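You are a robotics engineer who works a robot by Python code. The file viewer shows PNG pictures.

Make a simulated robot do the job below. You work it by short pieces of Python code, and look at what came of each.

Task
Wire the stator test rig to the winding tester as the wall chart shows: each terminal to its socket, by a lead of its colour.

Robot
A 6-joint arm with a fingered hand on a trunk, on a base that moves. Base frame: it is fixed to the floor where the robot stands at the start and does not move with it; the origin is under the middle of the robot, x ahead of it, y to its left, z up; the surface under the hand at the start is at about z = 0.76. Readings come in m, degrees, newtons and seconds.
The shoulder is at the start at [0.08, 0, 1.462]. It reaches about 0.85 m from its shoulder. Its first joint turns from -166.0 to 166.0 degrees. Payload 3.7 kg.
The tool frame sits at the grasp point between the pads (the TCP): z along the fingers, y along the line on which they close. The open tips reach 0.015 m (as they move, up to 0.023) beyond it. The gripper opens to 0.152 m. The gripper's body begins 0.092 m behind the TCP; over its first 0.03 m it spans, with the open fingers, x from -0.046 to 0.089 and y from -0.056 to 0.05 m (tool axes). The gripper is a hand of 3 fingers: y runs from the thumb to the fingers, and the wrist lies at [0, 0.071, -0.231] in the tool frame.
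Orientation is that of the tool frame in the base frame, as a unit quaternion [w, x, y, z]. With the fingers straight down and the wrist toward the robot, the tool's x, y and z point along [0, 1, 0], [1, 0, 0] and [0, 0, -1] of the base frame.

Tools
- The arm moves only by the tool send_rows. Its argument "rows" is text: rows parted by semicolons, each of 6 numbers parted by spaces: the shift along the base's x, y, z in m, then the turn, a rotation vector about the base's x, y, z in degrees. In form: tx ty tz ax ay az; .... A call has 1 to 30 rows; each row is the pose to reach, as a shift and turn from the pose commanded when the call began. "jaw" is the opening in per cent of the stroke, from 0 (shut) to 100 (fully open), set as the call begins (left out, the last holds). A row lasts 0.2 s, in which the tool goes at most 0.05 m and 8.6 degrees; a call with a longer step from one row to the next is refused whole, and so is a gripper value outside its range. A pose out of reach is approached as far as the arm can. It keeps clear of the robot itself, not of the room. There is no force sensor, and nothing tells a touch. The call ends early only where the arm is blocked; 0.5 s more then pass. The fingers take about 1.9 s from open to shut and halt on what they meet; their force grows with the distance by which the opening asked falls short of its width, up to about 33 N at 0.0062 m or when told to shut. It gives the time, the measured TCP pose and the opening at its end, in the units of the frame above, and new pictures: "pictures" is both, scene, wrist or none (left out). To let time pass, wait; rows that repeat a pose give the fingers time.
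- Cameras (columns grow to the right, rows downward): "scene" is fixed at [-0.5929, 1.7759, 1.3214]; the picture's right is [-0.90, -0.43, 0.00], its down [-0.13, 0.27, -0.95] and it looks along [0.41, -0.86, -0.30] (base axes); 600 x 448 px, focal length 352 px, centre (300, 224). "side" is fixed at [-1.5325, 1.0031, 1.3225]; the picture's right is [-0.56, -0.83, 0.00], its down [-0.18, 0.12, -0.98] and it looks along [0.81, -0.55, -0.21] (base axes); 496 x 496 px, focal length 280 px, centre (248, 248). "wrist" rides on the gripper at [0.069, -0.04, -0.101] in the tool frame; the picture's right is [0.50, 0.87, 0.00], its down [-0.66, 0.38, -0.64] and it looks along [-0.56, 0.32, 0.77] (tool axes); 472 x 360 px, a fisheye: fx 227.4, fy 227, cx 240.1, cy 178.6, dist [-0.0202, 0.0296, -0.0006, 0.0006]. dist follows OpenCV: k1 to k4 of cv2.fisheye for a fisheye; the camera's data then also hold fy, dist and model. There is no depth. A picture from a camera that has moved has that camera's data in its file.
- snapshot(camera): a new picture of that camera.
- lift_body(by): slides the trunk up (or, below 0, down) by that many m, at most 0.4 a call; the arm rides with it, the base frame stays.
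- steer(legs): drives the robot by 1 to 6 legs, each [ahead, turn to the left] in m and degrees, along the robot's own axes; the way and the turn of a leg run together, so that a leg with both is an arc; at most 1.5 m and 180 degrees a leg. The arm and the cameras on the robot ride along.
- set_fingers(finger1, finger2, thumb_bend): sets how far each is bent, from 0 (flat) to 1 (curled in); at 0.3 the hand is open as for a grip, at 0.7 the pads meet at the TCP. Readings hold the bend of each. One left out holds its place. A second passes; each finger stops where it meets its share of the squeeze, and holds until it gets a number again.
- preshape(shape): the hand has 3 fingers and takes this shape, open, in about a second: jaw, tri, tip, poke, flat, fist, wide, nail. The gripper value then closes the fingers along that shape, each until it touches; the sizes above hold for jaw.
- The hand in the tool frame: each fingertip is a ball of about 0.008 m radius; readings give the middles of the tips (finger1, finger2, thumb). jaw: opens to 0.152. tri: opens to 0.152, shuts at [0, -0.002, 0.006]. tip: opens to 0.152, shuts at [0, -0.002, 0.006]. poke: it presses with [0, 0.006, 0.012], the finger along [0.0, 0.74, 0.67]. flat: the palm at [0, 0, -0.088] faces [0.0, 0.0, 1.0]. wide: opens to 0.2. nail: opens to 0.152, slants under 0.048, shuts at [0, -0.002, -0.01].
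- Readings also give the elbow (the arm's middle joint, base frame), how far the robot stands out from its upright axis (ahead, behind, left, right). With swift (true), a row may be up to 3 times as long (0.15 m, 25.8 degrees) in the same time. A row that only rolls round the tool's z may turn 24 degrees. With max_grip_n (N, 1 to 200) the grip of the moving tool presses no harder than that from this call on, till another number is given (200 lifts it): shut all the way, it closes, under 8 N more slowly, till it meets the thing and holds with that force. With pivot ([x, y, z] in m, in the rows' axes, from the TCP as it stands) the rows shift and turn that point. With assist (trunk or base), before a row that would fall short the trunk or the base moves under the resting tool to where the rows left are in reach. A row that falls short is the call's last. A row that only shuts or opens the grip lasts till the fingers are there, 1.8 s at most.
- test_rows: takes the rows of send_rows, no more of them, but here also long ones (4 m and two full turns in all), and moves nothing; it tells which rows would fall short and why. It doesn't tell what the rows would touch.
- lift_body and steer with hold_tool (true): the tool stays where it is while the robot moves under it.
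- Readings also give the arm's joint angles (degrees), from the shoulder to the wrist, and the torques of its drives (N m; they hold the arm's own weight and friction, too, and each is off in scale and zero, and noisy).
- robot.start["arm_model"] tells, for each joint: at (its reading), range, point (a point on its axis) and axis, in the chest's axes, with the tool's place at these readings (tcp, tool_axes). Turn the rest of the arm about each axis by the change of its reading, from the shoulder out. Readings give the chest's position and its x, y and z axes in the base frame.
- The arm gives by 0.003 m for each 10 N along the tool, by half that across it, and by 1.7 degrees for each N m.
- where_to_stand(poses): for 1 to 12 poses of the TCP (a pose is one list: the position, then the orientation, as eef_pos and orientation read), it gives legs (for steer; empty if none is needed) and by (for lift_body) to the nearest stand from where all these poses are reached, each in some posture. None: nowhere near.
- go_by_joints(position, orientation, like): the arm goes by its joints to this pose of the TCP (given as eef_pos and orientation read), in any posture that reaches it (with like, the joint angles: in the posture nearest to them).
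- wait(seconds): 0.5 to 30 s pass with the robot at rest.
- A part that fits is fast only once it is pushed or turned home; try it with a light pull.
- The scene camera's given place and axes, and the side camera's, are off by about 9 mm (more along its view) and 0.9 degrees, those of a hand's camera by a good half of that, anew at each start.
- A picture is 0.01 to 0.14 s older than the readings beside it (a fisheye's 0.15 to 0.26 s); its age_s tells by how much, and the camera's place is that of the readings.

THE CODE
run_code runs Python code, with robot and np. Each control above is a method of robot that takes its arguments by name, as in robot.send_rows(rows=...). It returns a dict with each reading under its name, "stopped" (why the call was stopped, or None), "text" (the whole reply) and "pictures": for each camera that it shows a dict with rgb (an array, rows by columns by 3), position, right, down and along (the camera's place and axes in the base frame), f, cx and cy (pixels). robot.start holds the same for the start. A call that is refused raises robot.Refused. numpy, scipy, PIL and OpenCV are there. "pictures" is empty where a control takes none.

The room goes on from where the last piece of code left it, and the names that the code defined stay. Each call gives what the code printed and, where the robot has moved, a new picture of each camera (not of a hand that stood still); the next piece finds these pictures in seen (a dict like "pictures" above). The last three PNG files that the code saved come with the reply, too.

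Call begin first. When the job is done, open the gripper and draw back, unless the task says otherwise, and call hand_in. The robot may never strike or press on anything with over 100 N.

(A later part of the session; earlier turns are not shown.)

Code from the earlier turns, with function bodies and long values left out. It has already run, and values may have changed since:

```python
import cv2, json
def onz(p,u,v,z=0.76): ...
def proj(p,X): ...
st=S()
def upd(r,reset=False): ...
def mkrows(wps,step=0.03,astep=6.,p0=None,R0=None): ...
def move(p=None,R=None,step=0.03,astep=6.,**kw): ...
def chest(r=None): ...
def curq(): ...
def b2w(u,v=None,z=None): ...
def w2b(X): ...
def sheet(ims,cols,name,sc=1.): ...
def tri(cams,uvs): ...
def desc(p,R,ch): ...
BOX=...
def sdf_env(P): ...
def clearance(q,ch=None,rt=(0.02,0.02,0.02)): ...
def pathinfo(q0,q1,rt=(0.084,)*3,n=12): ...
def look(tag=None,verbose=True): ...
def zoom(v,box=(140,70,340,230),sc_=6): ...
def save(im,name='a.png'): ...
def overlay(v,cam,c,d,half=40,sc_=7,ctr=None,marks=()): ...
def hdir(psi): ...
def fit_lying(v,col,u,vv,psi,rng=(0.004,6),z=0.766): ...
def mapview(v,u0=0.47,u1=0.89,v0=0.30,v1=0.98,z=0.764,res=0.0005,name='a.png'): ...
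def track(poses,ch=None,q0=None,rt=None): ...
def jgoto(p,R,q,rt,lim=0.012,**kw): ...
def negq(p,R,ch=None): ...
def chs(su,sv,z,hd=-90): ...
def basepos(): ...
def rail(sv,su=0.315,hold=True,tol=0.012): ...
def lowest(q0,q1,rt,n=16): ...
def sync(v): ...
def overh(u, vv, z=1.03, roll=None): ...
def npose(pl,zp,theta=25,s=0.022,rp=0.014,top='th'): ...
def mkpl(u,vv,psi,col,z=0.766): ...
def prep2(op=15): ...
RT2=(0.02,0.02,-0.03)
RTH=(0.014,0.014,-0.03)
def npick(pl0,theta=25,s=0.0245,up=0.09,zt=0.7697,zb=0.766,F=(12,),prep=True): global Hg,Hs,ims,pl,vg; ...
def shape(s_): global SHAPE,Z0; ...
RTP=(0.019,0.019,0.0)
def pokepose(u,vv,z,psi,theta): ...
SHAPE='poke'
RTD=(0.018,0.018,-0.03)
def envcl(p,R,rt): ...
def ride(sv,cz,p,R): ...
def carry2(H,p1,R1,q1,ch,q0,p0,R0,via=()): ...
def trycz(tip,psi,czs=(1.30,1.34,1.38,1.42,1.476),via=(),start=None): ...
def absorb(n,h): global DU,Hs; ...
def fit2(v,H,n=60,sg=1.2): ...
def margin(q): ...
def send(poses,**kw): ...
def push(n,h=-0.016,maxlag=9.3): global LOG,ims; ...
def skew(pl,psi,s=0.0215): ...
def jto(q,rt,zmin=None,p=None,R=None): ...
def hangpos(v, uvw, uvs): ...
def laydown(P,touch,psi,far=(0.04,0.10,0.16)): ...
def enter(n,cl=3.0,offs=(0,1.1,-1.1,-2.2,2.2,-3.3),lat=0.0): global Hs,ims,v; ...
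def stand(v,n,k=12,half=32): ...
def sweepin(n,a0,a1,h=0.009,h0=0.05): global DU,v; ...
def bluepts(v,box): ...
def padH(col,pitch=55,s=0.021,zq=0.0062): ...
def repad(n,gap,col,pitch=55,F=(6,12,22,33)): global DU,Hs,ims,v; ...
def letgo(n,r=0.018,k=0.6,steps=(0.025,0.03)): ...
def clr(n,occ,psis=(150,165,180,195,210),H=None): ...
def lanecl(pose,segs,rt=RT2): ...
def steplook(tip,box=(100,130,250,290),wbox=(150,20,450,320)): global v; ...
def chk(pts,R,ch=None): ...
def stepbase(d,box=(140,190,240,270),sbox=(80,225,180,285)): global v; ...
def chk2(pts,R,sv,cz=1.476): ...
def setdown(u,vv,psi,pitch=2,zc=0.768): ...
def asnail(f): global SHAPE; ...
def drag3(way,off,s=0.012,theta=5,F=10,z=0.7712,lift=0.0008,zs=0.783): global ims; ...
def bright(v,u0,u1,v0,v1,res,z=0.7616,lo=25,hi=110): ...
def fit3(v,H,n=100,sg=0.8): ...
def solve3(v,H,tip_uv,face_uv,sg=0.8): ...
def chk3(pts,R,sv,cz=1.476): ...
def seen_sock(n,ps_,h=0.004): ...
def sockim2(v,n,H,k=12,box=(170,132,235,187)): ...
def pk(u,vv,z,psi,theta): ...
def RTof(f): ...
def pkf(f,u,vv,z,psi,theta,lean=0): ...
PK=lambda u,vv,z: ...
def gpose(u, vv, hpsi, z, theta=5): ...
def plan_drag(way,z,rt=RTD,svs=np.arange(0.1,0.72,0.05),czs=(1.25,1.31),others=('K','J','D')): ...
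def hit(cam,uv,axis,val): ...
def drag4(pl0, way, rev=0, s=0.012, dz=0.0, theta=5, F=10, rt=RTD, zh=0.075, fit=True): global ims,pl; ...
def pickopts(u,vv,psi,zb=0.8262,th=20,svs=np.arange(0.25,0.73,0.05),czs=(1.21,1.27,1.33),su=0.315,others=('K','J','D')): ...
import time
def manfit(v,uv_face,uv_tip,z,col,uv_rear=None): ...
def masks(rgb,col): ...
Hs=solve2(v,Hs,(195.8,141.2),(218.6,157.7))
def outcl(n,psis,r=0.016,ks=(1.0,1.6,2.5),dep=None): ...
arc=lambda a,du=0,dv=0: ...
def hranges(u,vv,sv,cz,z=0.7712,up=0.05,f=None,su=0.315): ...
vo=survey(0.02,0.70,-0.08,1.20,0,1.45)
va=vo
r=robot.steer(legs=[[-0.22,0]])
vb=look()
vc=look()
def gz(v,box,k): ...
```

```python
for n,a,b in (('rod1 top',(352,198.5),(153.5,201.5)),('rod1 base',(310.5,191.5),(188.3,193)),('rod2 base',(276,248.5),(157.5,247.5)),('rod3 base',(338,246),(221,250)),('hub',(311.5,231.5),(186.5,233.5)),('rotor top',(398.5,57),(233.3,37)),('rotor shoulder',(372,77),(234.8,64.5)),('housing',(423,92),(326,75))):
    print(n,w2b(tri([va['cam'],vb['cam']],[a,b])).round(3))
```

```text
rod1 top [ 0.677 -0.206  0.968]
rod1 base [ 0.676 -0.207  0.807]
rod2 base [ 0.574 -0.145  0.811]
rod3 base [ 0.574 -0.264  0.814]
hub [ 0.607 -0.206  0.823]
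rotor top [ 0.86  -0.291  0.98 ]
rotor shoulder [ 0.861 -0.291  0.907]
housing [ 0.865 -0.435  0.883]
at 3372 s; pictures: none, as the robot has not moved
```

```python
BOX.pop('puller',None)
BOX.update(rstand=((0.82,0.90),(-0.332,-0.25),(0.76,0.772)),tbox=((0.775,0.83),(-0.475,-0.405),(0.76,0.86)),bar=((0.67,0.70),(-0.62,-0.343),(0.76,0.778)),nuts=((0.51,0.655),(-0.098,0.24),(0.76,0.80)))
CYL=dict(rod1=(0.677,-0.206,0.005,0.972),rod2=(0.574,-0.145,0.005,0.972),rod3=(0.574,-0.265,0.005,0.972),plate=(0.607,-0.206,0.093,0.773),shield=(0.607,-0.206,0.082,0.815),hub=(0.607,-0.206,0.03,0.83),
 rotor=(0.86,-0.291,0.031,0.91),shaft=(0.86,-0.291,0.009,0.982),housing=(0.865,-0.435,0.075,0.886),oring=(0.685,-0.415,0.06,0.785),fan=(0.548,-0.475,0.05,0.80),ring=(0.733,0.003,0.047,0.78))
_sdf0=sdf_env
def sdf_env(P):
    out=_sdf0(P)
    if P[:,1].min()<0.2:
        for n,(u,vv,r,z) in CYL.items():
            d=np.stack([np.hypot(P[:,0]-u,P[:,1]-vv)-r,P[:,2]-z],1); out[n]=np.linalg.norm(np.maximum(d,0),axis=1)+np.minimum(d.max(1),0)
    return out
pa=fit_lying(vb,'blue',0.739,-0.254,30,rng=(0.005,8)); pb=fit_lying(vb,'blue',0.758,-0.283,30,rng=(0.005,8)); print(pa['b'],pa['psi'],pb['b'],pb['psi'])
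def segs(p_): return [(w2b(p_['c']),w2b(p_['c']-p_['d']*0.03),0.006),(w2b(p_['c']-p_['d']*0.03),w2b(p_['c']-p_['d']*0.04),0.0035),(w2b(p_['c']-p_['d']*0.04)-[0,0,0.002],w2b(p_['c']-p_['d']*0.12)-[0,0,0.0044],0.0016)]
for nm,p_,o_ in (('a',pa,pb),('b',pb,pa)):
  for th in (22,18,14):
    ps=npose(p_,0.7697,th,0.021); print(nm,th,asnail(lambda:(lanecl(ps,segs(o_)),envcl(*ps,RT2))))
    if th==22:
      for sv,cz in ((0.0,1.40),(-0.1,1.40),(-0.19,1.40),(-0.3,1.40),(-0.4,1.40),(-0.5,1.40),(-0.55,1.35)):
        ch=chs(0.315,sv,cz,90); q=negq(*ps,ch); print('   ',sv,cz,None if q is None else (round(margin(q)),q.round(),asnail(lambda:clearance(q,ch,RT2))))
```

```text
[ 0.74074593 -0.25485253  0.766     ] 33.524510422324425 [ 0.75895106 -0.28325061  0.766     ] 33.88858465652244
a 22 ([np.float64(-8.3), np.float64(-6.9), np.float64(-1.8)], {'table': 0, 'bar': 17, 'rod1': 20, 'plate': -10, 'shield': -29, 'hub': 23, 'oring': 20})
    0.0 1.4 None
    -0.1 1.4 None
    -0.19 1.4 (12, array([118.,  10.,   0.,  61.,  69., -57.,  84.]), {'arm': (-0.0, 'rod3'), 'fing': (-0.029, 'shield'), 'body': (0.023, 'shield')})
    -0.3 1.4 (31, array([ 99.,   3.,   0.,  70.,  67., -40.,  96.]), {'arm': (0.019, 'rod3'), 'fing': (-0.029, 'shield'), 'body': (0.023, 'shield')})
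    -0.4 1.4 (51, array([ 79.,   4.,   0.,  69.,  59., -24., 112.]), {'arm': (0.028, 'rod3'), 'fing': (-0.029, 'shield'), 'body': (0.023, 'shield')})
    -0.5 1.4 (23, array([ 62.,  10.,   0.,  61.,  29., -10., 149.]), {'arm': (0.028, 'rod3'), 'fing': (-0.029, 'shield'), 'body': (0.023, 'shield')})
    -0.55 1.35 None
a 18 ([np.float64(-7.8), np.float64(-6.0), np.float64(-0.7)], {'table': 0, 'bar': 20, 'rod1': 18, 'plate': -9, 'shield': -28, 'hub': 24, 'oring': 22})
a 14 ([np.float64(-7.2), np.float64(-5.1), np.float64(0.4)], {'table': 0, 'bar': 23, 'rod1': 17, 'plate': -8, 'shield': -27, 'hub': 25, 'rotor': 27, 'oring': 24})
b 22 ([np.float64(-7.9), np.float64(-6.9), np.float64(-2.2)], {'table': 0, 'bar': 26, 'plate': 7, 'shield': 3, 'housing': 16, 'oring': 8})
    0.0 1.4 None
    -0.1 1.4 None
    -0.19 1.4 (9, array([121.,  17.,   0.,  51.,  70., -58.,  80.]), {'arm': (0.024, 'rod3'), 'fing': (-0.001, 'table'), 'body': (0.016, 'housing')})
    -0.3 1.4 (27, array([103.,   8.,   0.,  64.,  69., -44.,  92.]), {'arm': (0.039, 'rod3'), 'fing': (-0.001, 'table'), 'body': (0.016, 'housing')})
    -0.4 1.4 (45, array([ 85.,   6.,   0.,  66.,  64., -28., 104.]), {'arm': (0.058, 'rod3'), 'fing': (-0.001, 'table'), 'body': (0.016, 'housing')})
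    -0.5 1.4 (47, array([ 68.,  11.,   0.,  59.,  50., -14., 125.]), {'arm': (0.063, 'rod3'), 'fing': (-0.001, 'table'), 'body': (0.016, 'housing')})
    -0.55 1.35 (4, array([ 60.,  11.,   0.,  70.,  11., -20., 168.]), {'arm': (0.063, 'rod3'), 'fing': (-0.001, 'table'), 'body': (0.016, 'housing')})
b 18 ([np.float64(-7.4), np.float64(-6.0), np.float64(-1.1)], {'table': 0, 'bar': 28, 'plate': 9, 'shield': 3, 'housing': 15, 'oring': 10})
b 14 ([np.float64(-6.9), np.float64(-5.1), np.float64(0.0)], {'table': 0, 'plate': 11, 'shield': 4, 'rotor': 24, 'housing': 14, 'oring': 13})
at 3372 s; pictures: none, as the robot has not moved
```

```python
def mcl(ps,rt,ex=('table',)):
    o={k:x for k,x in envcl(*ps,rt).items() if k not in ex}
    return min(((x,k) for k,x in o.items()),default=(30,''))
print(SHAPE)
for nm,p_,o_ in (('a',pa,pb),('b',pb,pa)):
  for s_ in (0.008,0.016):
    c=w2b(p_['c']-p_['d']*s_)
    for dh in (0,20,-20,180,200,160):
        ps=gpose(c[0],c[1],p_['psi']+dh,0.7712); print(nm,s_,dh,mcl(ps,RTD),[float(x) for x in lanecl(ps,segs(o_),RTD)])
res=[]
for u in np.arange(0.72,0.80,0.01):
  for vv in np.arange(-0.34,-0.04,0.015):
    for h in range(-20,130,10):
        p_=mkpl(u,vv,h,'blue'); ps=npose(p_,0.7697,20,0.021)
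        m=asnail(lambda:mcl(ps,RT2)); 
        if m[0]>8:
            res.append((m[0],round(u,3),round(vv,3),h,m[1],float(asnail(lambda:min(lanecl(ps,segs(pb))))),float(asnail(lambda:min(lanecl(ps,segs(pa)))))))
res.sort(reverse=True)
for x in res[:40]: print(x)
```

```text
jaw
a 0.008 0 (-7, 'shield') [0.4, 7.5, 17.1]
a 0.008 20 (-5, 'rotor') [-0.3, 14.2, 25.5]
a 0.008 -20 (1, 'shield') [3.0, 6.2, 12.9]
a 0.008 180 (-9, 'rod1') [0.3, 19.1, 29.8]
a 0.008 200 (10, 'shield') [4.1, 24.3, 35.0]
a 0.008 160 (-20, 'rod1') [-0.3, 12.9, 24.0]
a 0.016 0 (-12, 'shield') [0.4, 4.0, 12.1]
a 0.016 20 (-9, 'shield') [-0.3, 8.3, 18.8]
a 0.016 -20 (-5, 'shield') [3.1, 5.6, 10.2]
a 0.016 180 (-1, 'rod1') [0.3, 12.8, 23.1]
a 0.016 200 (4, 'shield') [3.0, 18.0, 28.2]
a 0.016 160 (-24, 'rod1') [-0.3, 7.0, 17.3]
b 0.008 0 (-4, 'rotor') [0.4, 6.8, 16.2]
b 0.008 20 (-26, 'rotor') [3.0, 6.0, 12.4]
b 0.008 -20 (7, 'housing') [-0.3, 13.2, 24.4]
b 0.008 180 (14, 'rod1') [0.3, 18.0, 28.7]
b 0.008 200 (14, 'rotor') [-0.3, 11.9, 23.0]
b 0.008 160 (1, 'rod1') [3.8, 23.3, 34.0]
b 0.016 0 (4, 'rotor') [0.4, 3.6, 11.4]
b 0.016 20 (-18, 'rotor') [3.1, 5.6, 9.9]
b 0.016 -20 (7, 'housing') [-0.3, 7.5, 17.9]
b 0.016 180 (18, 'rod1') [0.3, 12.0, 22.1]
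b 0.016 200 (21, 'rotor') [-0.3, 6.3, 16.4]
b 0.016 160 (0, 'rod1') [2.9, 17.2, 27.2]
(23, np.float64(0.78), np.float64(-0.085), 40, 'mchart', 105.4, 82.3)
(22, np.float64(0.79), np.float64(-0.13), 0, 'mchart', 86.8, 57.2)
(22, np.float64(0.77), np.float64(-0.07), 50, 'ring', 120.2, 96.9)
(22, np.float64(0.77), np.float64(-0.1), 20, 'ring', 99.6, 70.2)
(22, np.float64(0.77), np.float64(-0.115), 10, 'plate', 95.1, 64.2)
(21, np.float64(0.79), np.float64(-0.145), -10, 'plate', 85.2, 54.5)
(21, np.float64(0.79), np.float64(-0.265), 10, 'plate', -3.5, 2.7)
(21, np.float64(0.78), np.float64(-0.13), 0, 'plate', 89.6, 58.8)
(21, np.float64(0.77), np.float64(-0.085), 40, 'rod1', 104.8, 79.7)
(21, np.float64(0.76), np.float64(-0.1), 20, 'nuts', 102.0, 71.3)
(21, np.float64(0.72), np.float64(-0.235), 120, 'rstand', 11.9, -10.7)
(20, np.float64(0.8), np.float64(-0.265), 0, 'rod1', -1.6, 13.1)
(20, np.float64(0.79), np.float64(-0.28), 0, 'housing', 1.4, 1.4)
(20, np.float64(0.78), np.float64(-0.115), 10, 'ring', 92.4, 62.8)
(19, np.float64(0.79), np.float64(-0.1), 30, 'mchart', 93.1, 70.0)
(19, np.float64(0.79), np.float64(-0.115), 20, 'rod1', 82.9, 57.6)
(19, np.float64(0.78), np.float64(-0.1), 30, 'rod1', 92.7, 67.4)
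(19, np.float64(0.78), np.float64(-0.1), 20, 'ring', 98.1, 70.3)
(19, np.float64(0.77), np.float64(-0.085), 30, 'ring', 107.6, 80.1)
(18, np.float64(0.79), np.float64(-0.115), 10, 'ring', 90.6, 62.6)
(18, np.float64(0.79), np.float64(-0.145), -20, 'plate', 98.2, 66.8)
(17, np.float64(0.8), np.float64(-0.265), 10, 'housing', 4.8, 9.6)
(17, np.float64(0.8), np.float64(-0.28), -10, 'rotor', 2.5, 15.7)
(17, np.float64(0.79), np.float64(-0.13), 10, 'rod1', 76.4, 48.8)
(17, np.float64(0.79), np.float64(-0.145), 0, 'rod1', 73.0, 43.7)
(17, np.float64(0.79), np.float64(-0.16), -10, 'rod1', 71.8, 41.4)
(17, np.float64(0.79), np.float64(-0.265), 20, 'housing', 1.6, -4.0)
(17, np.float64(0.79), np.float64(-0.295), -20, 'bar', 2.8, 12.0)
(17, np.float64(0.78), np.float64(-0.085), 30, 'ring', 107.2, 81.4)
(17, np.float64(0.78), np.float64(-0.28), 0, 'bar', -4.0, -6.0)
(17, np.float64(0.77), np.float64(-0.085), 50, 'rod1', 105.7, 83.3)
(17, np.float64(0.76), np.float64(-0.07), 60, 'nuts', 122.7, 100.0)
(17, np.float64(0.73), np.float64(-0.235), 110, 'rstand', 10.7, -11.0)
(17, np.float64(0.73), np.float64(-0.25), 100, 'rotor', -6.1, -8.6)
(17, np.float64(0.72), np.float64(-0.25), 100, 'plate', -7.6, -9.3)
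(16, np.float64(0.8), np.float64(-0.295), -20, 'rotor', 7.3, 19.7)
(16, np.float64(0.79), np.float64(-0.1), 20, 'ring', 97.4, 71.4)
(16, np.float64(0.79), np.float64(-0.16), -20, 'plate', 84.8, 53.5)
(16, np.float64(0.79), np.float64(-0.175), -20, 'plate', 71.8, 40.6)
(16, np.float64(0.77), np.float64(-0.07), 60, 'mchart', 124.5, 103.6)
at 3372 s; pictures: none, as the robot has not moved
```

```python
CYL.update(shield=(0.607,-0.206,0.061,0.815),lug1=(0.675,-0.206,0.02,0.815),lug2=(0.574,-0.146,0.02,0.815),lug3=(0.574,-0.264,0.02,0.815))
def segs(p_): return [(w2b(p_['c']),w2b(p_['c']-p_['d']*0.03),0.006),(w2b(p_['c']-p_['d']*0.03),w2b(p_['c']-p_['d']*0.04),0.0035),(w2b(p_['c']),w2b(p_['c']+p_['d']*0.018),0.002),(w2b(p_['c']-p_['d']*0.04)-[0,0,0.002],w2b(p_['c']-p_['d']*0.12)-[0,0,0.0044],0.0016)]
def armbest(ps,rt,svs=np.arange(-0.55,0.25,0.1),czs=(1.32,1.40,1.46),up=0.06):
    o=[]
    for cz in czs:
        for sv in svs:
            ch=chs(0.315,sv,cz,90); q=negq(*ps,ch)
            if q is None or margin(q)<5: continue
            q2=negq(ps[0]+[0,0,up],ps[1],ch)
            if q2 is None or margin(q2)<3: continue
            o.append((round(clearance(q,ch,rt)['arm'][0]*1000),round(float(sv),2),cz))
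    return max(o) if o else None
t=time.time(); res=[]
for u in np.arange(0.72,0.81,0.01):
  for vv in np.arange(-0.34,-0.04,0.015):
    for h in range(-30,130,10):
        p_=mkpl(u,vv,h,'blue'); ps=npose(p_,0.7697,20,0.021)
        m=asnail(lambda:mcl(ps,RT2))
        if m[0]>12:
            a=asnail(lambda:armbest(ps,RT2))
            if a and a[0]>20: res.append((m[0],float(round(u,3)),float(round(vv,3)),h,m[1],a,float(asnail(lambda:min(lanecl(ps,segs(pb))))),float(asnail(lambda:min(lanecl(ps,segs(pa)))))))
res.sort(reverse=True); print(time.time()-t)
for x in res[:60]: print(x)
for nm,p_,o_ in (('a',pa,pb),('b',pb,pa)):
  for s_ in (0.008,0.016):
    c=w2b(p_['c']-p_['d']*s_)
    for dh in (0,15,-15):
        ps=gpose(c[0],c[1],p_['psi']+dh,0.7712); print(nm,s_,dh,mcl(ps,RTD),armbest(ps,RTD))
```

```text
11.279922246932983
(18, 0.79, -0.145, -30, 'plate', (44, 0.05, 1.4), 108.6, 77.0)
(17, 0.79, -0.265, 20, 'housing', (30, -0.55, 1.4), 1.6, -5.9)
(17, 0.73, -0.25, 100, 'rotor', (26, -0.35, 1.32), -6.1, -8.6)
(17, 0.72, -0.25, 100, 'plate', (31, -0.35, 1.32), -7.6, -9.3)
(16, 0.73, -0.22, 110, 'plate', (24, -0.35, 1.32), 15.7, -5.2)
(16, 0.72, -0.235, 110, 'plate', (24, -0.35, 1.32), 6.0, -8.8)
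(15, 0.74, -0.22, 100, 'plate', (28, -0.35, 1.32), 13.0, -3.8)
(15, 0.74, -0.28, 60, 'plate', (95, -0.45, 1.4), -1.5, 0.0)
(15, 0.73, -0.235, 100, 'plate', (29, -0.35, 1.32), -0.6, -8.0)
(15, 0.72, -0.265, 90, 'bar', (47, -0.35, 1.4), -11.0, -1.3)
(14, 0.79, -0.16, -30, 'lug1', (45, 0.15, 1.4), 94.3, 62.4)
(14, 0.74, -0.205, 110, 'rstand', (22, -0.35, 1.32), 23.2, 0.1)
(14, 0.72, -0.25, 110, 'bar', (21, -0.45, 1.32), -2.8, -7.5)
(13, 0.8, -0.13, -20, 'mchart', (47, 0.15, 1.4), 108.4, 76.8)
(13, 0.76, -0.28, 50, 'rotor', (98, -0.55, 1.4), -2.1, -2.0)
(13, 0.75, -0.22, 90, 'rotor', (36, -0.35, 1.32), 9.0, -1.8)
(13, 0.74, -0.235, 100, 'rotor', (25, -0.45, 1.32), 0.4, -11.2)
(13, 0.73, -0.28, 70, 'bar', (81, -0.35, 1.4), -4.8, 2.0)
a 0.008 0 (-1, 'lug1') (45, -0.45, 1.46)
a 0.008 15 (-6, 'rotor') (63, -0.55, 1.4)
a 0.008 -15 (-4, 'lug1') (31, -0.45, 1.46)
a 0.016 0 (1, 'lug1') (42, -0.45, 1.46)
a 0.016 15 (-1, 'rotor') (62, -0.55, 1.4)
a 0.016 -15 (-5, 'lug1') (26, -0.45, 1.46)
b 0.008 0 (-4, 'rotor') (70, -0.45, 1.46)
b 0.008 15 (-22, 'rotor') (89, -0.45, 1.46)
b 0.008 -15 (8, 'housing') (56, -0.55, 1.4)
b 0.016 0 (4, 'rotor') (68, -0.45, 1.46)
b 0.016 15 (-14, 'rotor') (89, -0.55, 1.4)
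b 0.016 -15 (8, 'housing') (54, -0.55, 1.4)
at 3372 s; pictures: none, as the robot has not moved
```

```python
def asshape(s,f):
    global SHAPE
    s0=SHAPE; SHAPE=s
    try: return f()
    finally: SHAPE=s0
m_=w2b((pa['c']+pb['c'])/2-pa['d']*0.018); print(m_)
path=[(m_[0],m_[1]),(m_[0]+0.004,m_[1]+0.022),(m_[0]+0.012,m_[1]+0.045)]
res=[]
for th in (0,10,20,30,40):
  for h in range(-100,140,10):
    pss=[pokepose(*x,0.7705,h,th) for x in path]
    m=min(asshape('poke',lambda:mcl(ps,RTP)) for ps in pss)
    if m[0]>5:
        a=[asshape('poke',lambda:armbest(ps,RTP)) for ps in (pss[0],pss[-1])]
        res.append((m,th,h,a,[float(x) for x in asshape('poke',lambda:lanecl(pss[0],segs(pa)[:1]+segs(pb)[:1],RTP))]))
for x in sorted(res,key=lambda t:t[0],reverse=True)[:25]: print(x)
for th in (22,19,16):
  for dh in (0,5):
    p_=dict(pb,psi=pb['psi']+dh,d=hdir(pb['psi']+dh)); ps=npose(p_,0.7697,th,0.021); print(th,dh,asnail(lambda:envcl(*ps,RT2)),asnail(lambda:armbest(ps,RT2)))
```

```text
[ 0.7348428  -0.27899286  0.766     ]
((17, 'rotor'), 0, 90, [(80, -0.45, 1.4), (56, -0.35, 1.4)], [-2.0, 3.1])
((16, 'rotor'), 0, 100, [(68, -0.25, 1.4), (44, -0.25, 1.4)], [-2.5, 3.1])
((16, 'rotor'), 0, 110, [(57, -0.25, 1.4), (32, -0.25, 1.4)], [-2.8, 3.1])
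((13, 'rotor'), 10, 130, [None, None], [-1.0, 3.1])
((12, 'rotor'), 10, 100, [(62, -0.35, 1.4), (47, -0.45, 1.32)], [-0.6, 3.1])
((12, 'lug1'), 0, 120, [(45, -0.35, 1.4), (21, -0.45, 1.32)], [-3.0, 3.1])
((11, 'rotor'), 10, 110, [(57, -0.45, 1.32), (28, -0.35, 1.32)], [-0.9, 3.1])
((11, 'rotor'), 10, 120, [(49, -0.45, 1.32), (9, -0.45, 1.32)], [-1.0, 3.1])
((8, 'rotor'), 20, 110, [(30, -0.45, 1.32), (32, -0.35, 1.32)], [0.9, 3.1])
((8, 'lug1'), 0, -50, [(-13, -0.55, 1.32), (-6, 0.05, 1.4)], [3.0, -2.9])
((8, 'lug1'), 0, 130, [(33, -0.55, 1.32), (12, -0.45, 1.32)], [-2.9, 3.1])
((7, 'rotor'), 0, 80, [(90, -0.55, 1.4), (62, -0.45, 1.4)], [-1.3, 3.1])
((7, 'rotor'), 10, 90, [(70, -0.25, 1.4), (65, -0.25, 1.4)], [-0.2, 3.1])
((7, 'rod1'), 0, -40, [(-11, -0.05, 1.4), (-13, -0.05, 1.46)], [3.0, -2.7])
((6, 'rod1'), 0, -30, [(-5, -0.15, 1.46), (-17, -0.05, 1.46)], [3.0, -2.3])
((6, 'rod1'), 0, -10, [(14, -0.05, 1.4), (-16, -0.05, 1.46)], [3.0, -1.0])
22 0 {'table': 0, 'bar': 26, 'plate': 7, 'shield': 24, 'housing': 16, 'oring': 8} (63, -0.45, 1.46)
22 5 {'table': 0, 'bar': 25, 'plate': 9, 'shield': 28, 'housing': 14, 'oring': 12} (77, -0.45, 1.32)
19 0 {'table': 0, 'bar': 28, 'plate': 9, 'shield': 24, 'housing': 15, 'oring': 10} (62, -0.45, 1.46)
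19 5 {'table': 0, 'bar': 26, 'plate': 11, 'shield': 28, 'rotor': 28, 'housing': 14, 'oring': 14} (75, -0.55, 1.4)
16 0 {'table': 0, 'bar': 30, 'plate': 10, 'shield': 25, 'rotor': 28, 'housing': 14, 'oring': 12, 'lug1': 30} (61, -0.45, 1.46)
16 5 {'table': 0, 'bar': 28, 'plate': 12, 'shield': 28, 'rotor': 22, 'housing': 14, 'oring': 16} (74, -0.55, 1.4)
at 3372 s; pictures: none, as the robot has not moved
```

```python
sd=robot.snapshot(camera='side')['pictures']['side']; s2=robot.snapshot(camera='scene')['pictures']['scene']
sheet([gz(sd,(190,220,310,370),6),gz(s2,(220,190,340,340),6)],2,'a.png')
for px in ((270,296),(76,417)): print(px,w2b(onz(sd,*px,0.0)).round(2))
print(st.r.keys()); print({k:st.r[k] for k in st.r if 'stand' in k or 'out' in k})
```

```text
(270, 296) [ 0.6  -1.33  0.  ]
(76, 417) [0.54 0.93 0.  ]
dict_keys(['stopped', 'text', 't', 'eef_pos', 'orientation', 'gripper_width', 'shape', 'bend', 'fingertips', 'joint angles', 'joint torques', 'elbow', 'trunk travel left (down, up)', 'robot x, y, heading', 'stands out', 'chest position', 'chest axes', 'pictures'])
{'stands out': [0.268, 0.268, 0.304, 0.399]}
at 3372 s; pictures: a.png
```

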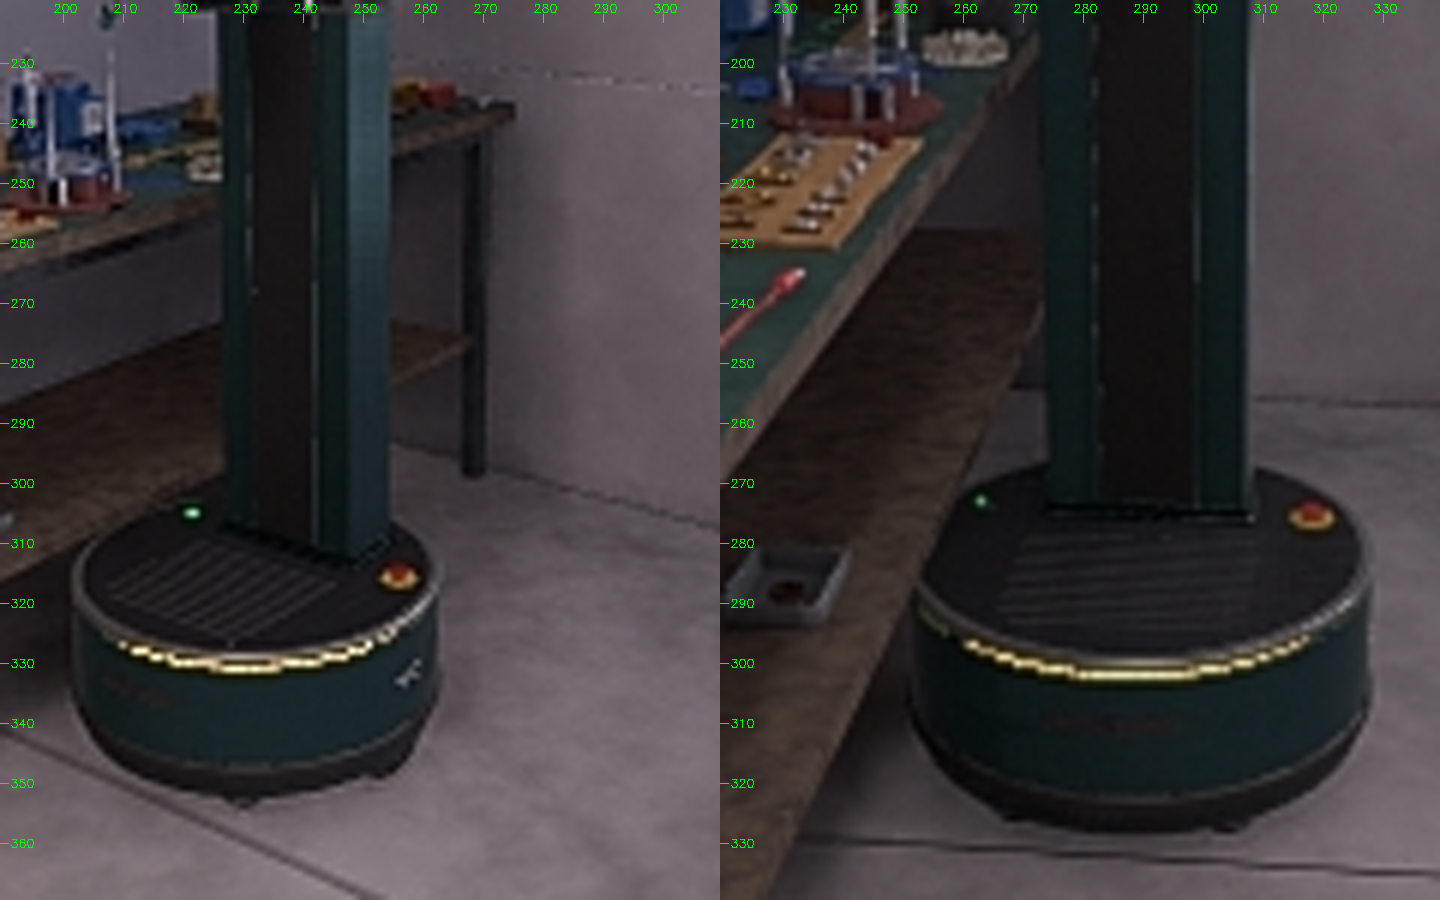

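```python
move(st.p+b2w(0.05,0,0.02)-b2w(0,0,0)); shape('poke'); print(lowest(curq(),curq(),RTP,1))
rail(-0.38,hold=False)
p,R=pokepose(m_[0]-0.02,m_[1]-0.04,0.93,100,3); q=negq(p,R); print(desc(p,R,chest()),pathinfo(curq(),q,RTP,16))
jgoto(p,R,q,RTP,lim=0.02)
r=robot.lift_body(by=float(1.40-chest()[0][2])); upd(r,True)
v=look(); sync(v); print(curq().round(),clearance(curq(),rt=RTP))
def drawenv(v,k=2):
    im=zoom(v,(0,0,472,360),k).copy(); a=np.linspace(0,2*np.pi,40)
    for n,(u,vv,r,z) in CYL.items():
        for zz in ((z,0.82) if n.startswith('rod') else (z,)):
            P=np.array([b2w(u+r*np.cos(t),vv+r*np.sin(t),zz) for t in a]); ok=((P-v['cam']['position'])@np.array(v['cam']['along']))>0.01
            for uv in proj(v['cam'],P[ok]) if ok.any() else []: cv2.circle(im,tuple(int(t) for t in (uv+0.5)*k),1,(255,255,0),-1)
    return im
save(drawenv(v,3),'a.png')
pa2=fit_lying(v,'blue',pa['b'][0],pa['b'][1],pa['psi'],rng=(0.008,5)); pb2=fit_lying(v,'blue',pb['b'][0],pb['b'][1],pb['psi'],rng=(0.008,5)); print(pa2['b'],pa2['psi'],pb2['b'],pb2['psi'])
sheet([overlay(v,v['cam'],x['c'],x['d'],40,6) for x in (pa2,pb2)],2,'b.png')
```

```text
[1.067 1.067]
base {'u': 0.319, 'v': -0.455, 'hd': 90.6, 'su': 0.318, 'sv': -0.377, 'z': 1.446}
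44,-108,89 e83 {'arm': (0.161, 'rod3'), 'fing': (0.062, 'rod1'), 'body': (0.076, 'shaft')}
loc n=0  true-cmd mm [-0.2 -0.  -0.3] deg [0. 0. 0.] true-read [0. 0. 0.]
[  94.   20.    0.   83.   44. -108.   89.] {'arm': (0.129, 'rod3'), 'fing': (0.055, 'housing'), 'body': (0.052, 'shaft')}
[ 0.73992798 -0.2543188   0.766     ] 34.66511030257344 [ 0.75836551 -0.28296834  0.766     ] 34.133750006875715
at 3382 s; pictures: scene, wrist, side, a.png, b.png
```

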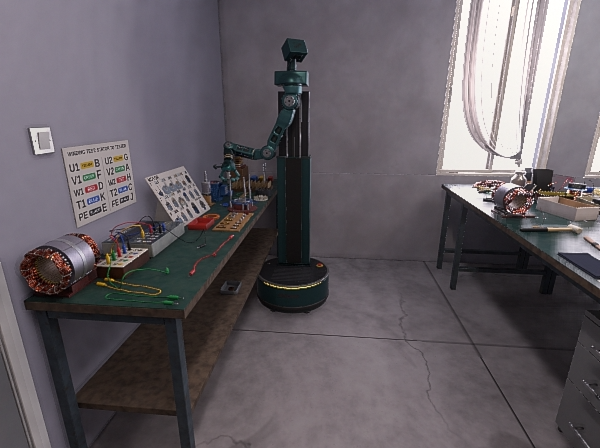

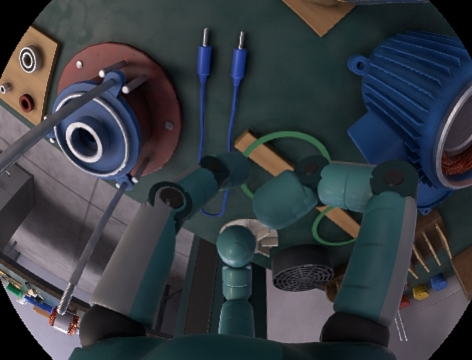

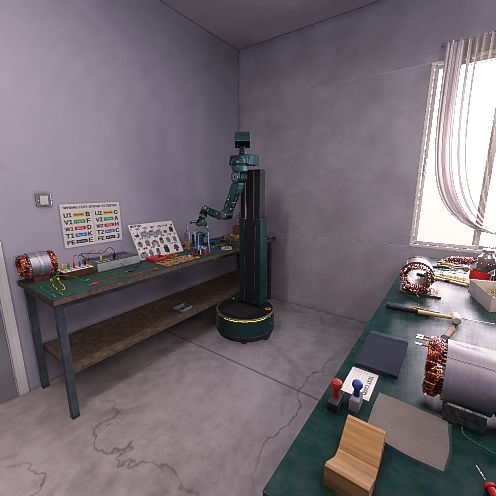

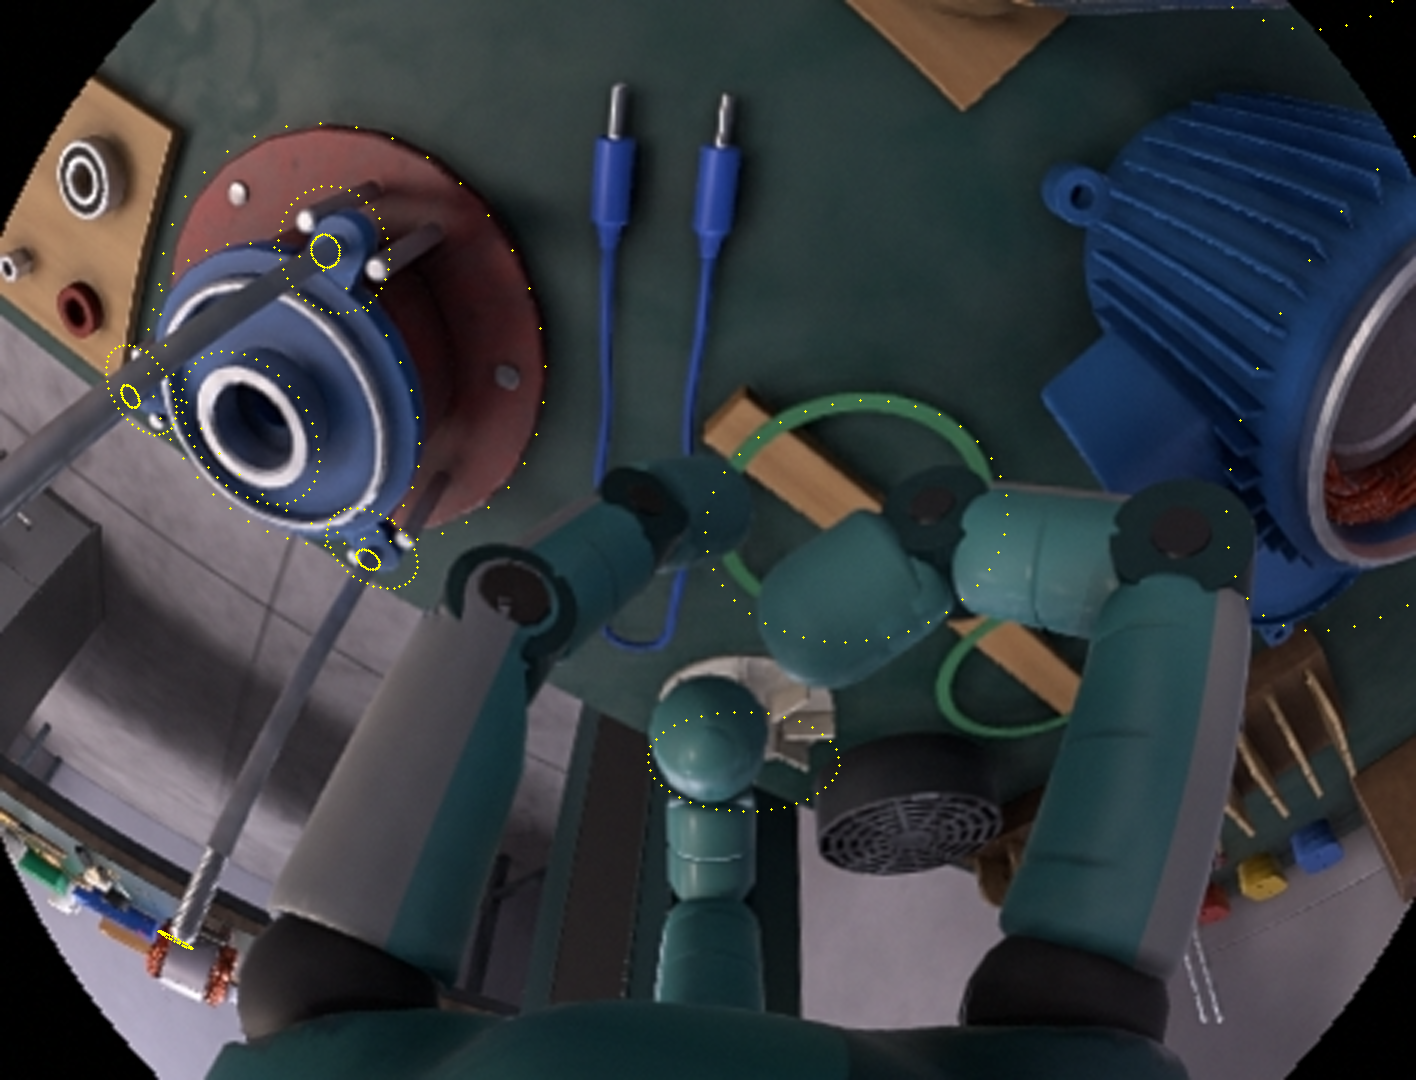

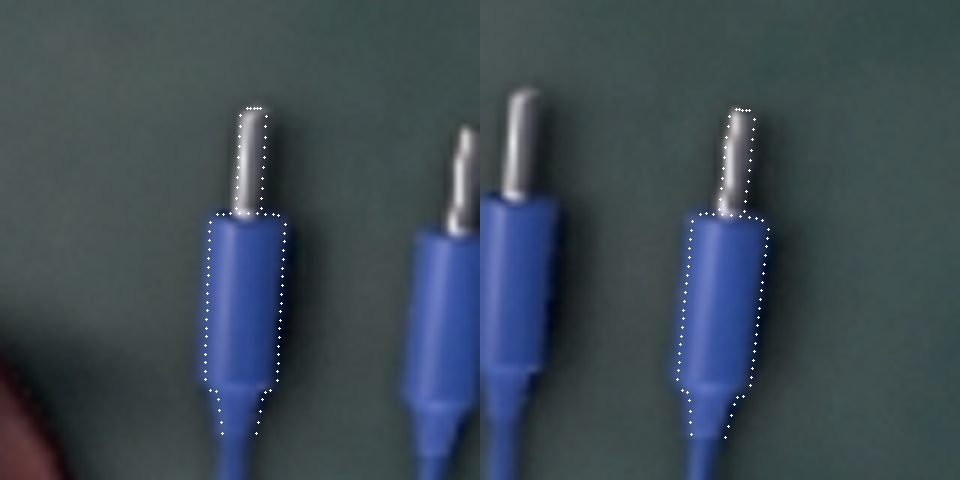

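```python
pa,pb=pa2,pb2
nrm=hdir(pa['psi']+90); m_=w2b((pa['c']+pb['c'])/2-pa['d']*0.017-nrm*0.002)
path=[(m_[0],m_[1]),(m_[0]-0.002,m_[1]+0.02),(m_[0]+0.006,m_[1]+0.044)]
P=lambda x,z:pokepose(*x,z,100,4)
dn=mkrows([P(path[0],0.87),P(path[0],0.79)],0.01); rest=mkrows([P(path[0],0.7705)]+[P(x,0.7705) for x in path[1:]],0.004,p0=dn[-1][0],R0=dn[-1][1])
tr=track(dn+rest,rt=RTP); print(tr,[mcl(x,RTP) for x in (dn+rest)[::3]])
assert tr['margin']>2 and tr['cl']['arm'][0]>0.02 and tr['cl']['body'][0]>0.01
send(dn); v=look(verbose=False); sync(v); o=[zoom(v,(130,60,330,260),3)]
send(mkrows([P(path[0],0.778),P(path[0],0.7705)],0.004)); v=look(verbose=False); print((w2b(v['p']-v['cp'])*1000).round(1)); o.append(zoom(v,(130,60,330,260),3))
send(mkrows([P(x,0.7705) for x in path[1:]],0.004)); v=look(verbose=False); print((w2b(v['p']-v['cp'])*1000).round(1)); o.append(zoom(v,(130,60,330,260),3))
x=np.array(path[-1])+[0,-0.008]; send(mkrows([P(x,0.772),P(path[0],0.80),P((m_[0]-0.02,m_[1]-0.03),0.87)],0.008))
v=look(); sync(v); sheet(o,3,'b.png'); save(bright(v,0.62,0.82,-0.38,-0.16,0.00025,z=0.765,lo=10,hi=170),'a.png')
```

```text
{'margin': np.float64(8.3), 'jump': np.float64(3.8), 'q': array([ 83.,  33.,   0.,  35.,  46., -75.,  72.]), 'cl': {'arm': (0.048, 'shaft'), 'fing': (0.001, 'table'), 'body': (0.022, 'rod1')}} [(30, ''), (27, 'rotor'), (19, 'rotor'), (19, 'rotor'), (19, 'rotor'), (19, 'rotor'), (18, 'rotor'), (18, 'rotor'), (19, 'rotor'), (17, 'rotor'), (18, 'rotor')]
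[-0.5  1.   0.1]
[-0.4  1.1  0.6]
loc n=0  true-cmd mm [-0.9  1.  -1.8] deg [ 0.14 -0.01 -0.2 ] true-read [0. 0. 0.]
at 3396 s; pictures: scene, wrist, side, b.png, a.png
```

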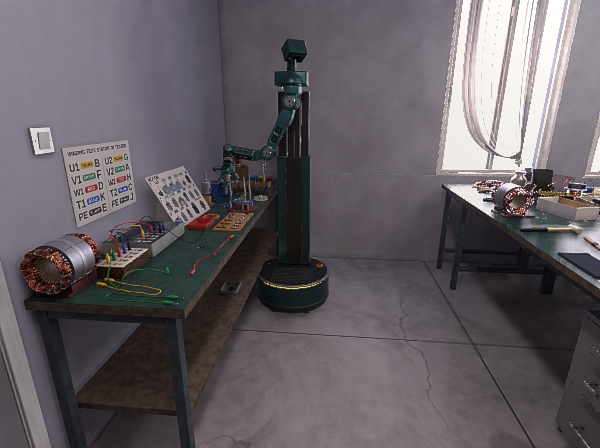

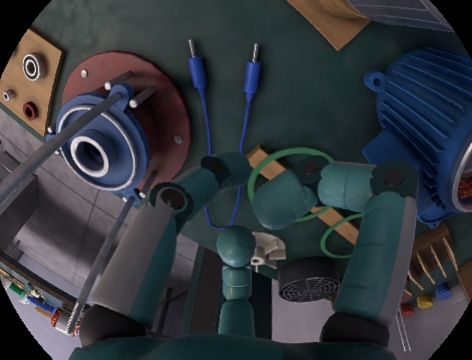

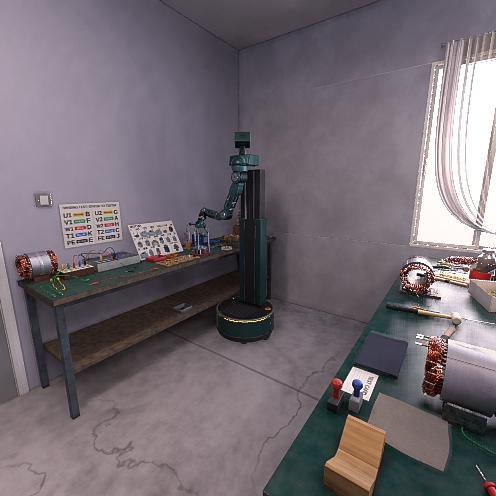

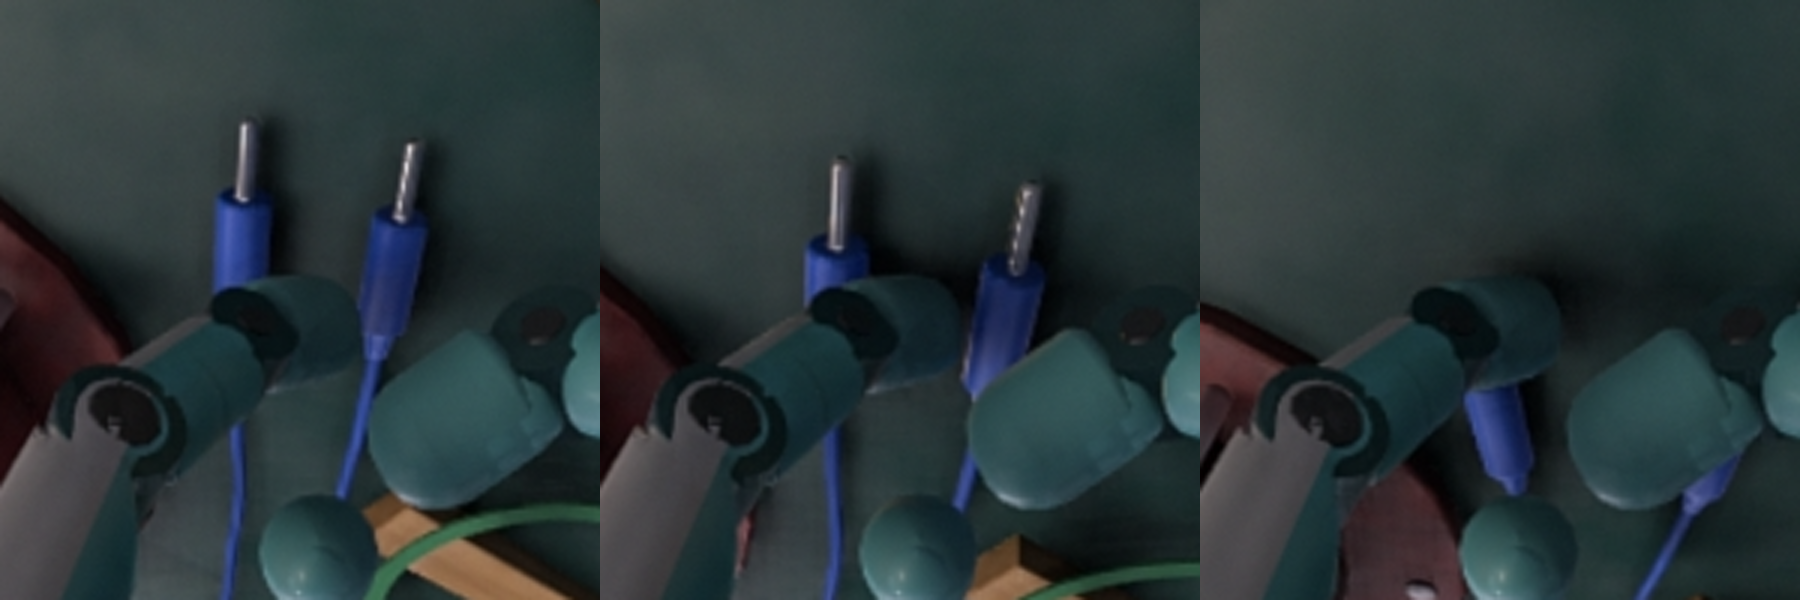

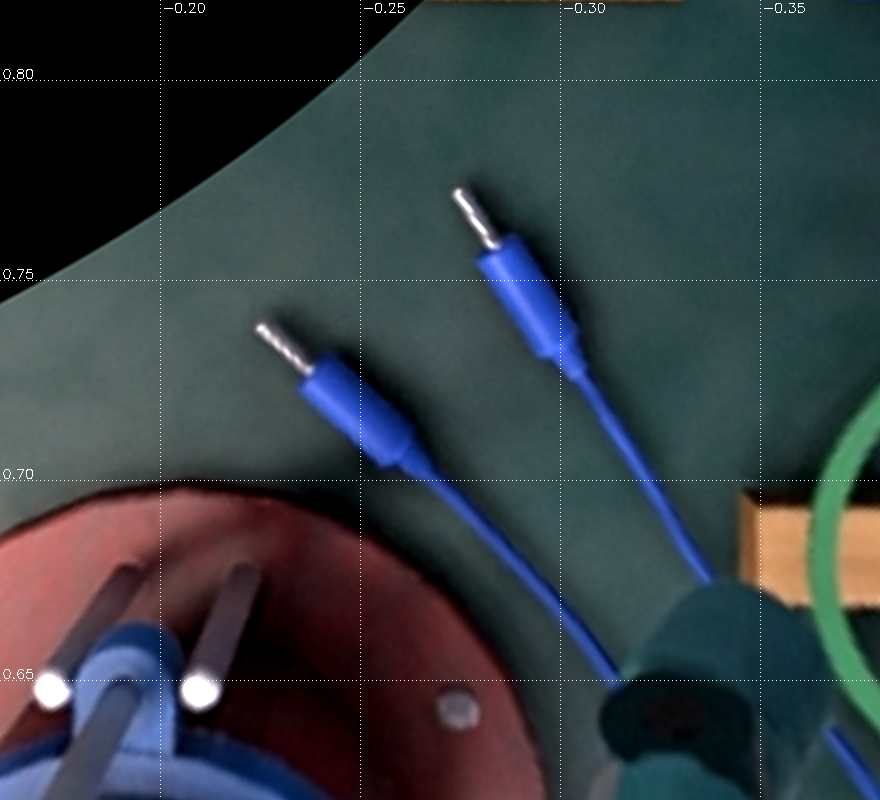

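```python
pa=fit_lying(v,'blue',0.727,-0.238,48,rng=(0.004,5)); pb=fit_lying(v,'blue',0.758,-0.283,33,rng=(0.004,5)); print(pa['b'],pa['psi'],pb['b'],pb['psi'])
for th in (22,19,16):
  for s_ in (0.021,0.023):
    ps=npose(pb,0.7697,th,s_); print(th,s_,[float(x) for x in asnail(lambda:lanecl(ps,segs(pa)))],asnail(lambda:envcl(*ps,RT2)),[float(x) for x in asnail(lambda:lanecl(ps,segs(pa),RTH))])
ps=npose(pb,0.7697,20,0.021)
for sv,cz in ((-0.38,1.40),(-0.38,1.34),(-0.45,1.40),(-0.45,1.34)):
    ch=chs(0.315,sv,cz,90); q=negq(ps[0]+[0,0,0.10],ps[1],ch); print(sv,cz,asnail(lambda:track(mkrows([ps],0.012,p0=ps[0]+[0,0,0.10],R0=ps[1]),ch,q,RT2)))
```

```text
[ 0.72841307 -0.23835657  0.766     ] 48.291440332120416 [ 0.75864155 -0.28400143  0.766     ] 33.374001533839106
22 0.021 [-0.4, -1.9, 29.5, 1.4] {'table': 0, 'bar': 26, 'plate': 7, 'shield': 24, 'housing': 15, 'oring': 7} [3.1, 2.0, 30.5, 5.5]
22 0.023 [0.7, -2.0, 31.1, 1.1] {'table': 0, 'bar': 24, 'plate': 7, 'shield': 23, 'housing': 16, 'oring': 5} [3.9, 2.1, 32.0, 5.2]
19 0.021 [-0.1, -1.2, 29.5, 2.0] {'table': 0, 'bar': 27, 'plate': 9, 'shield': 24, 'housing': 15, 'oring': 9} [3.4, 2.8, 30.4, 6.3]
19 0.023 [0.9, -1.4, 31.1, 1.7] {'table': 0, 'bar': 26, 'plate': 9, 'shield': 24, 'housing': 15, 'oring': 7} [4.1, 2.8, 32.0, 6.0]
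16 0.021 [0.2, -0.7, 29.4, 2.7] {'table': 0, 'bar': 29, 'plate': 10, 'shield': 24, 'rotor': 29, 'housing': 14, 'oring': 11, 'lug1': 30} [3.7, 3.5, 30.3, 6.9]
16 0.023 [1.2, -0.9, 31.0, 2.4] {'table': 0, 'bar': 27, 'plate': 10, 'shield': 24, 'housing': 14, 'oring': 9} [4.3, 3.3, 31.9, 6.6]
-0.38 1.4 {'margin': np.float64(39.1), 'jump': np.float64(4.6), 'q': array([ 88.,   6.,   0.,  67.,  60., -32., 107.]), 'cl': {'arm': (0.051, 'rod3'), 'fing': (-0.001, 'table'), 'body': (0.015, 'housing')}}
-0.38 1.34 {'margin': np.float64(29.2), 'jump': np.float64(2.8), 'q': array([ 88.,   3.,   0.,  85.,  44., -41., 127.]), 'cl': {'arm': (0.051, 'rod3'), 'fing': (-0.001, 'table'), 'body': (0.015, 'housing')}}
-0.45 1.4 {'margin': np.float64(23.7), 'jump': np.float64(5.8), 'q': array([ 76.,   8.,   0.,  64.,  51., -21., 121.]), 'cl': {'arm': (0.061, 'rod3'), 'fing': (-0.001, 'table'), 'body': (0.015, 'housing')}}
-0.45 1.34 {'margin': np.float64(16.1), 'jump': np.float64(2.8), 'q': array([ 76.,   5.,   0.,  82.,  32., -33., 143.]), 'cl': {'arm': (0.061, 'rod3'), 'fing': (-0.001, 'table'), 'body': (0.015, 'housing')}}
at 3396 s; pictures: none, as the robot has not moved
```

```python
move(st.p+[0,0,0.03],step=0.012); r=robot.lift_body(by=0.07); upd(r,True)
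p,R=npose(pb,1.03,20,0.021); p=p+b2w(-0.02,-0.04,0)-b2w(0,0,0); q=negq(p,R); print(desc(p,R,chest()),pathinfo(curq(),q,RTP,16))
jgoto(p,R,q,RTP,lim=0.02); print(lowest(curq(),curq(),(0.084,)*3,1),asshape('jaw',lambda:clearance(curq(),rt=(0.084,)*3)))
assert min(x[0] for x in asshape('jaw',lambda:clearance(curq(),rt=(0.084,)*3)).values())>0.015
prep2()
ph,R=npose(pb,0.96,20,0.021); ps=mkrows([(ph,R)],0.015); print(track(ps,rt=RT2)); send(ps)
r=robot.lift_body(by=float(1.39-chest()[0][2])); upd(r,True); print(clearance(curq(),rt=RT2),st.p)
v=look(); sync(v); save(drawenv(v,2),'a.png')
```

```text
36,-67,142 e115 {'arm': (0.182, 'rod3'), 'fing': (0.065, 'rod1'), 'body': (0.1, 'shaft')}
[1.031 1.031] {'arm': (0.201, 'rod3'), 'fing': (0.075, 'shaft'), 'body': (0.171, 'rod1')}
{'margin': np.float64(30.2), 'jump': np.float64(3.0), 'q': array([ 89.,   2.,   0.,  99.,  36., -51., 139.]), 'cl': {'arm': (0.146, 'rod3'), 'fing': (0.047, 'rod1'), 'body': (0.096, 'rod1')}}
{'arm': (0.086, 'rod3'), 'fing': (0.047, 'rod1'), 'body': (0.061, 'shaft')} [ 0.8026 -0.0176  0.8745]
loc n=0  true-cmd mm [ 0.1  0.1 -0.4] deg [0. 0. 0.] true-read [0. 0. 0.]
at 3412 s; pictures: scene, wrist, side, a.png
```

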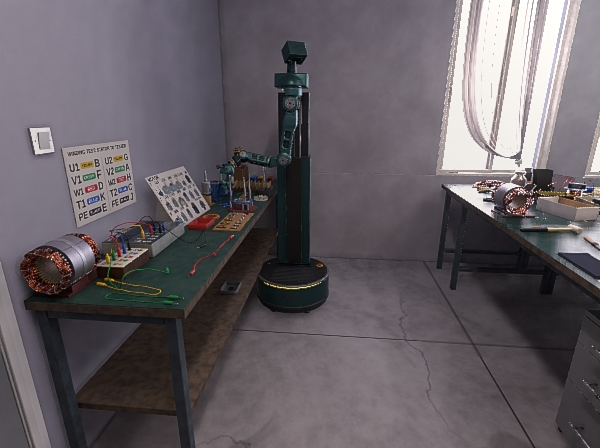

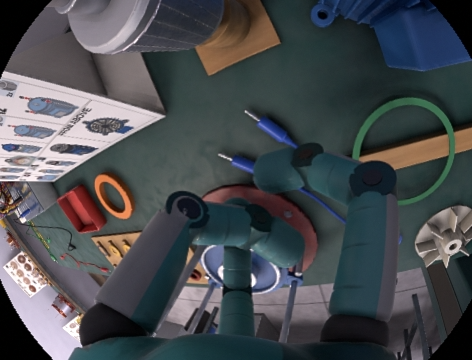

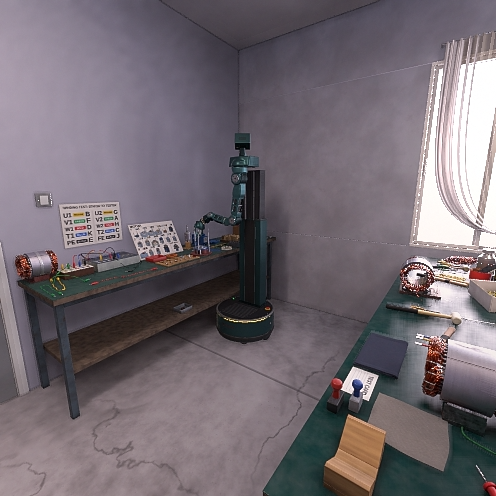

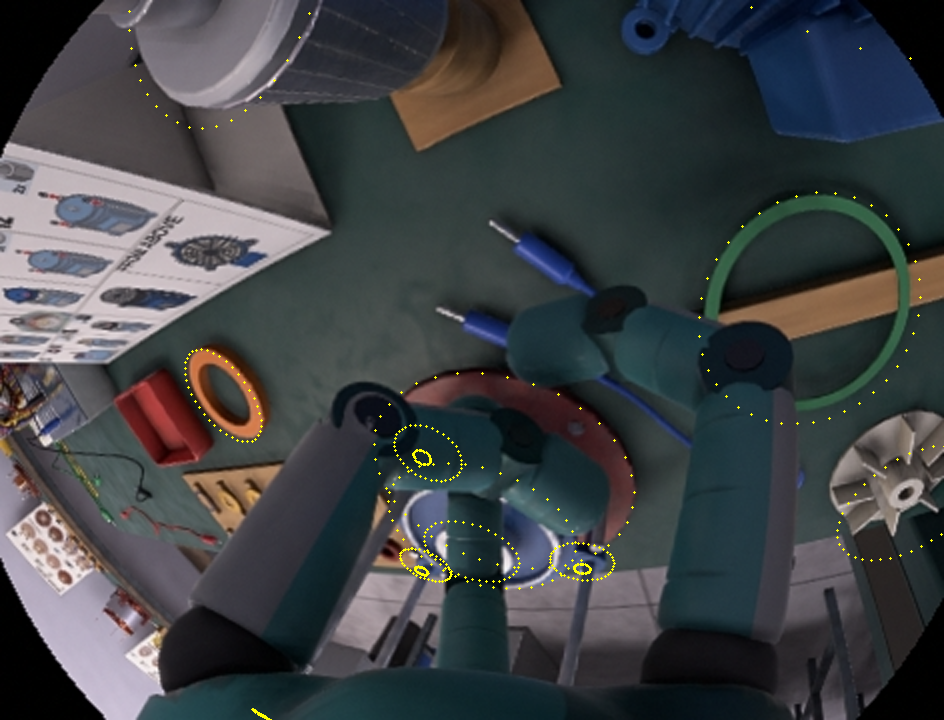

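```python
npick(pb,theta=20,s=0.021,up=0.09,zt=0.7697); print(Hs['x'].round(1))
```

```text
{'margin': np.float64(35.6), 'jump': np.float64(4.8), 'q': array([ 88.,   5.,   0.,  72.,  55., -33., 113.]), 'cl': {'arm': (0.051, 'rod3'), 'fing': (0.002, 'table'), 'body': (0.015, 'housing')}}
plug [ 0.7582 -0.2836  0.766 ] 33.4 22 nf 0
offset [0.1 0.3 0.5] plug [ 0.7587 -0.2844  0.766 ] 28.2 20
lag 0.5 torque 0.3
 close 8 [(15.4, -7.8), (14.1, -8.2)]
 close 10 [(13.4, -8.0), (14.1, -6.1)]
on table [-4.2  1.6 20.7 69.9 -3.3] 20
[(11.8, -1.1), (11.5, -0.2), (-29.3, -41.9)]
held [-13.3   0.   25.5  64.5  -0.6] 17 [(11.8, -1.1), (11.5, -0.2)]
[-13.3   0.   25.5  64.5  -0.6]
at 3433 s; pictures: scene, wrist, side, b.png, a.png
```

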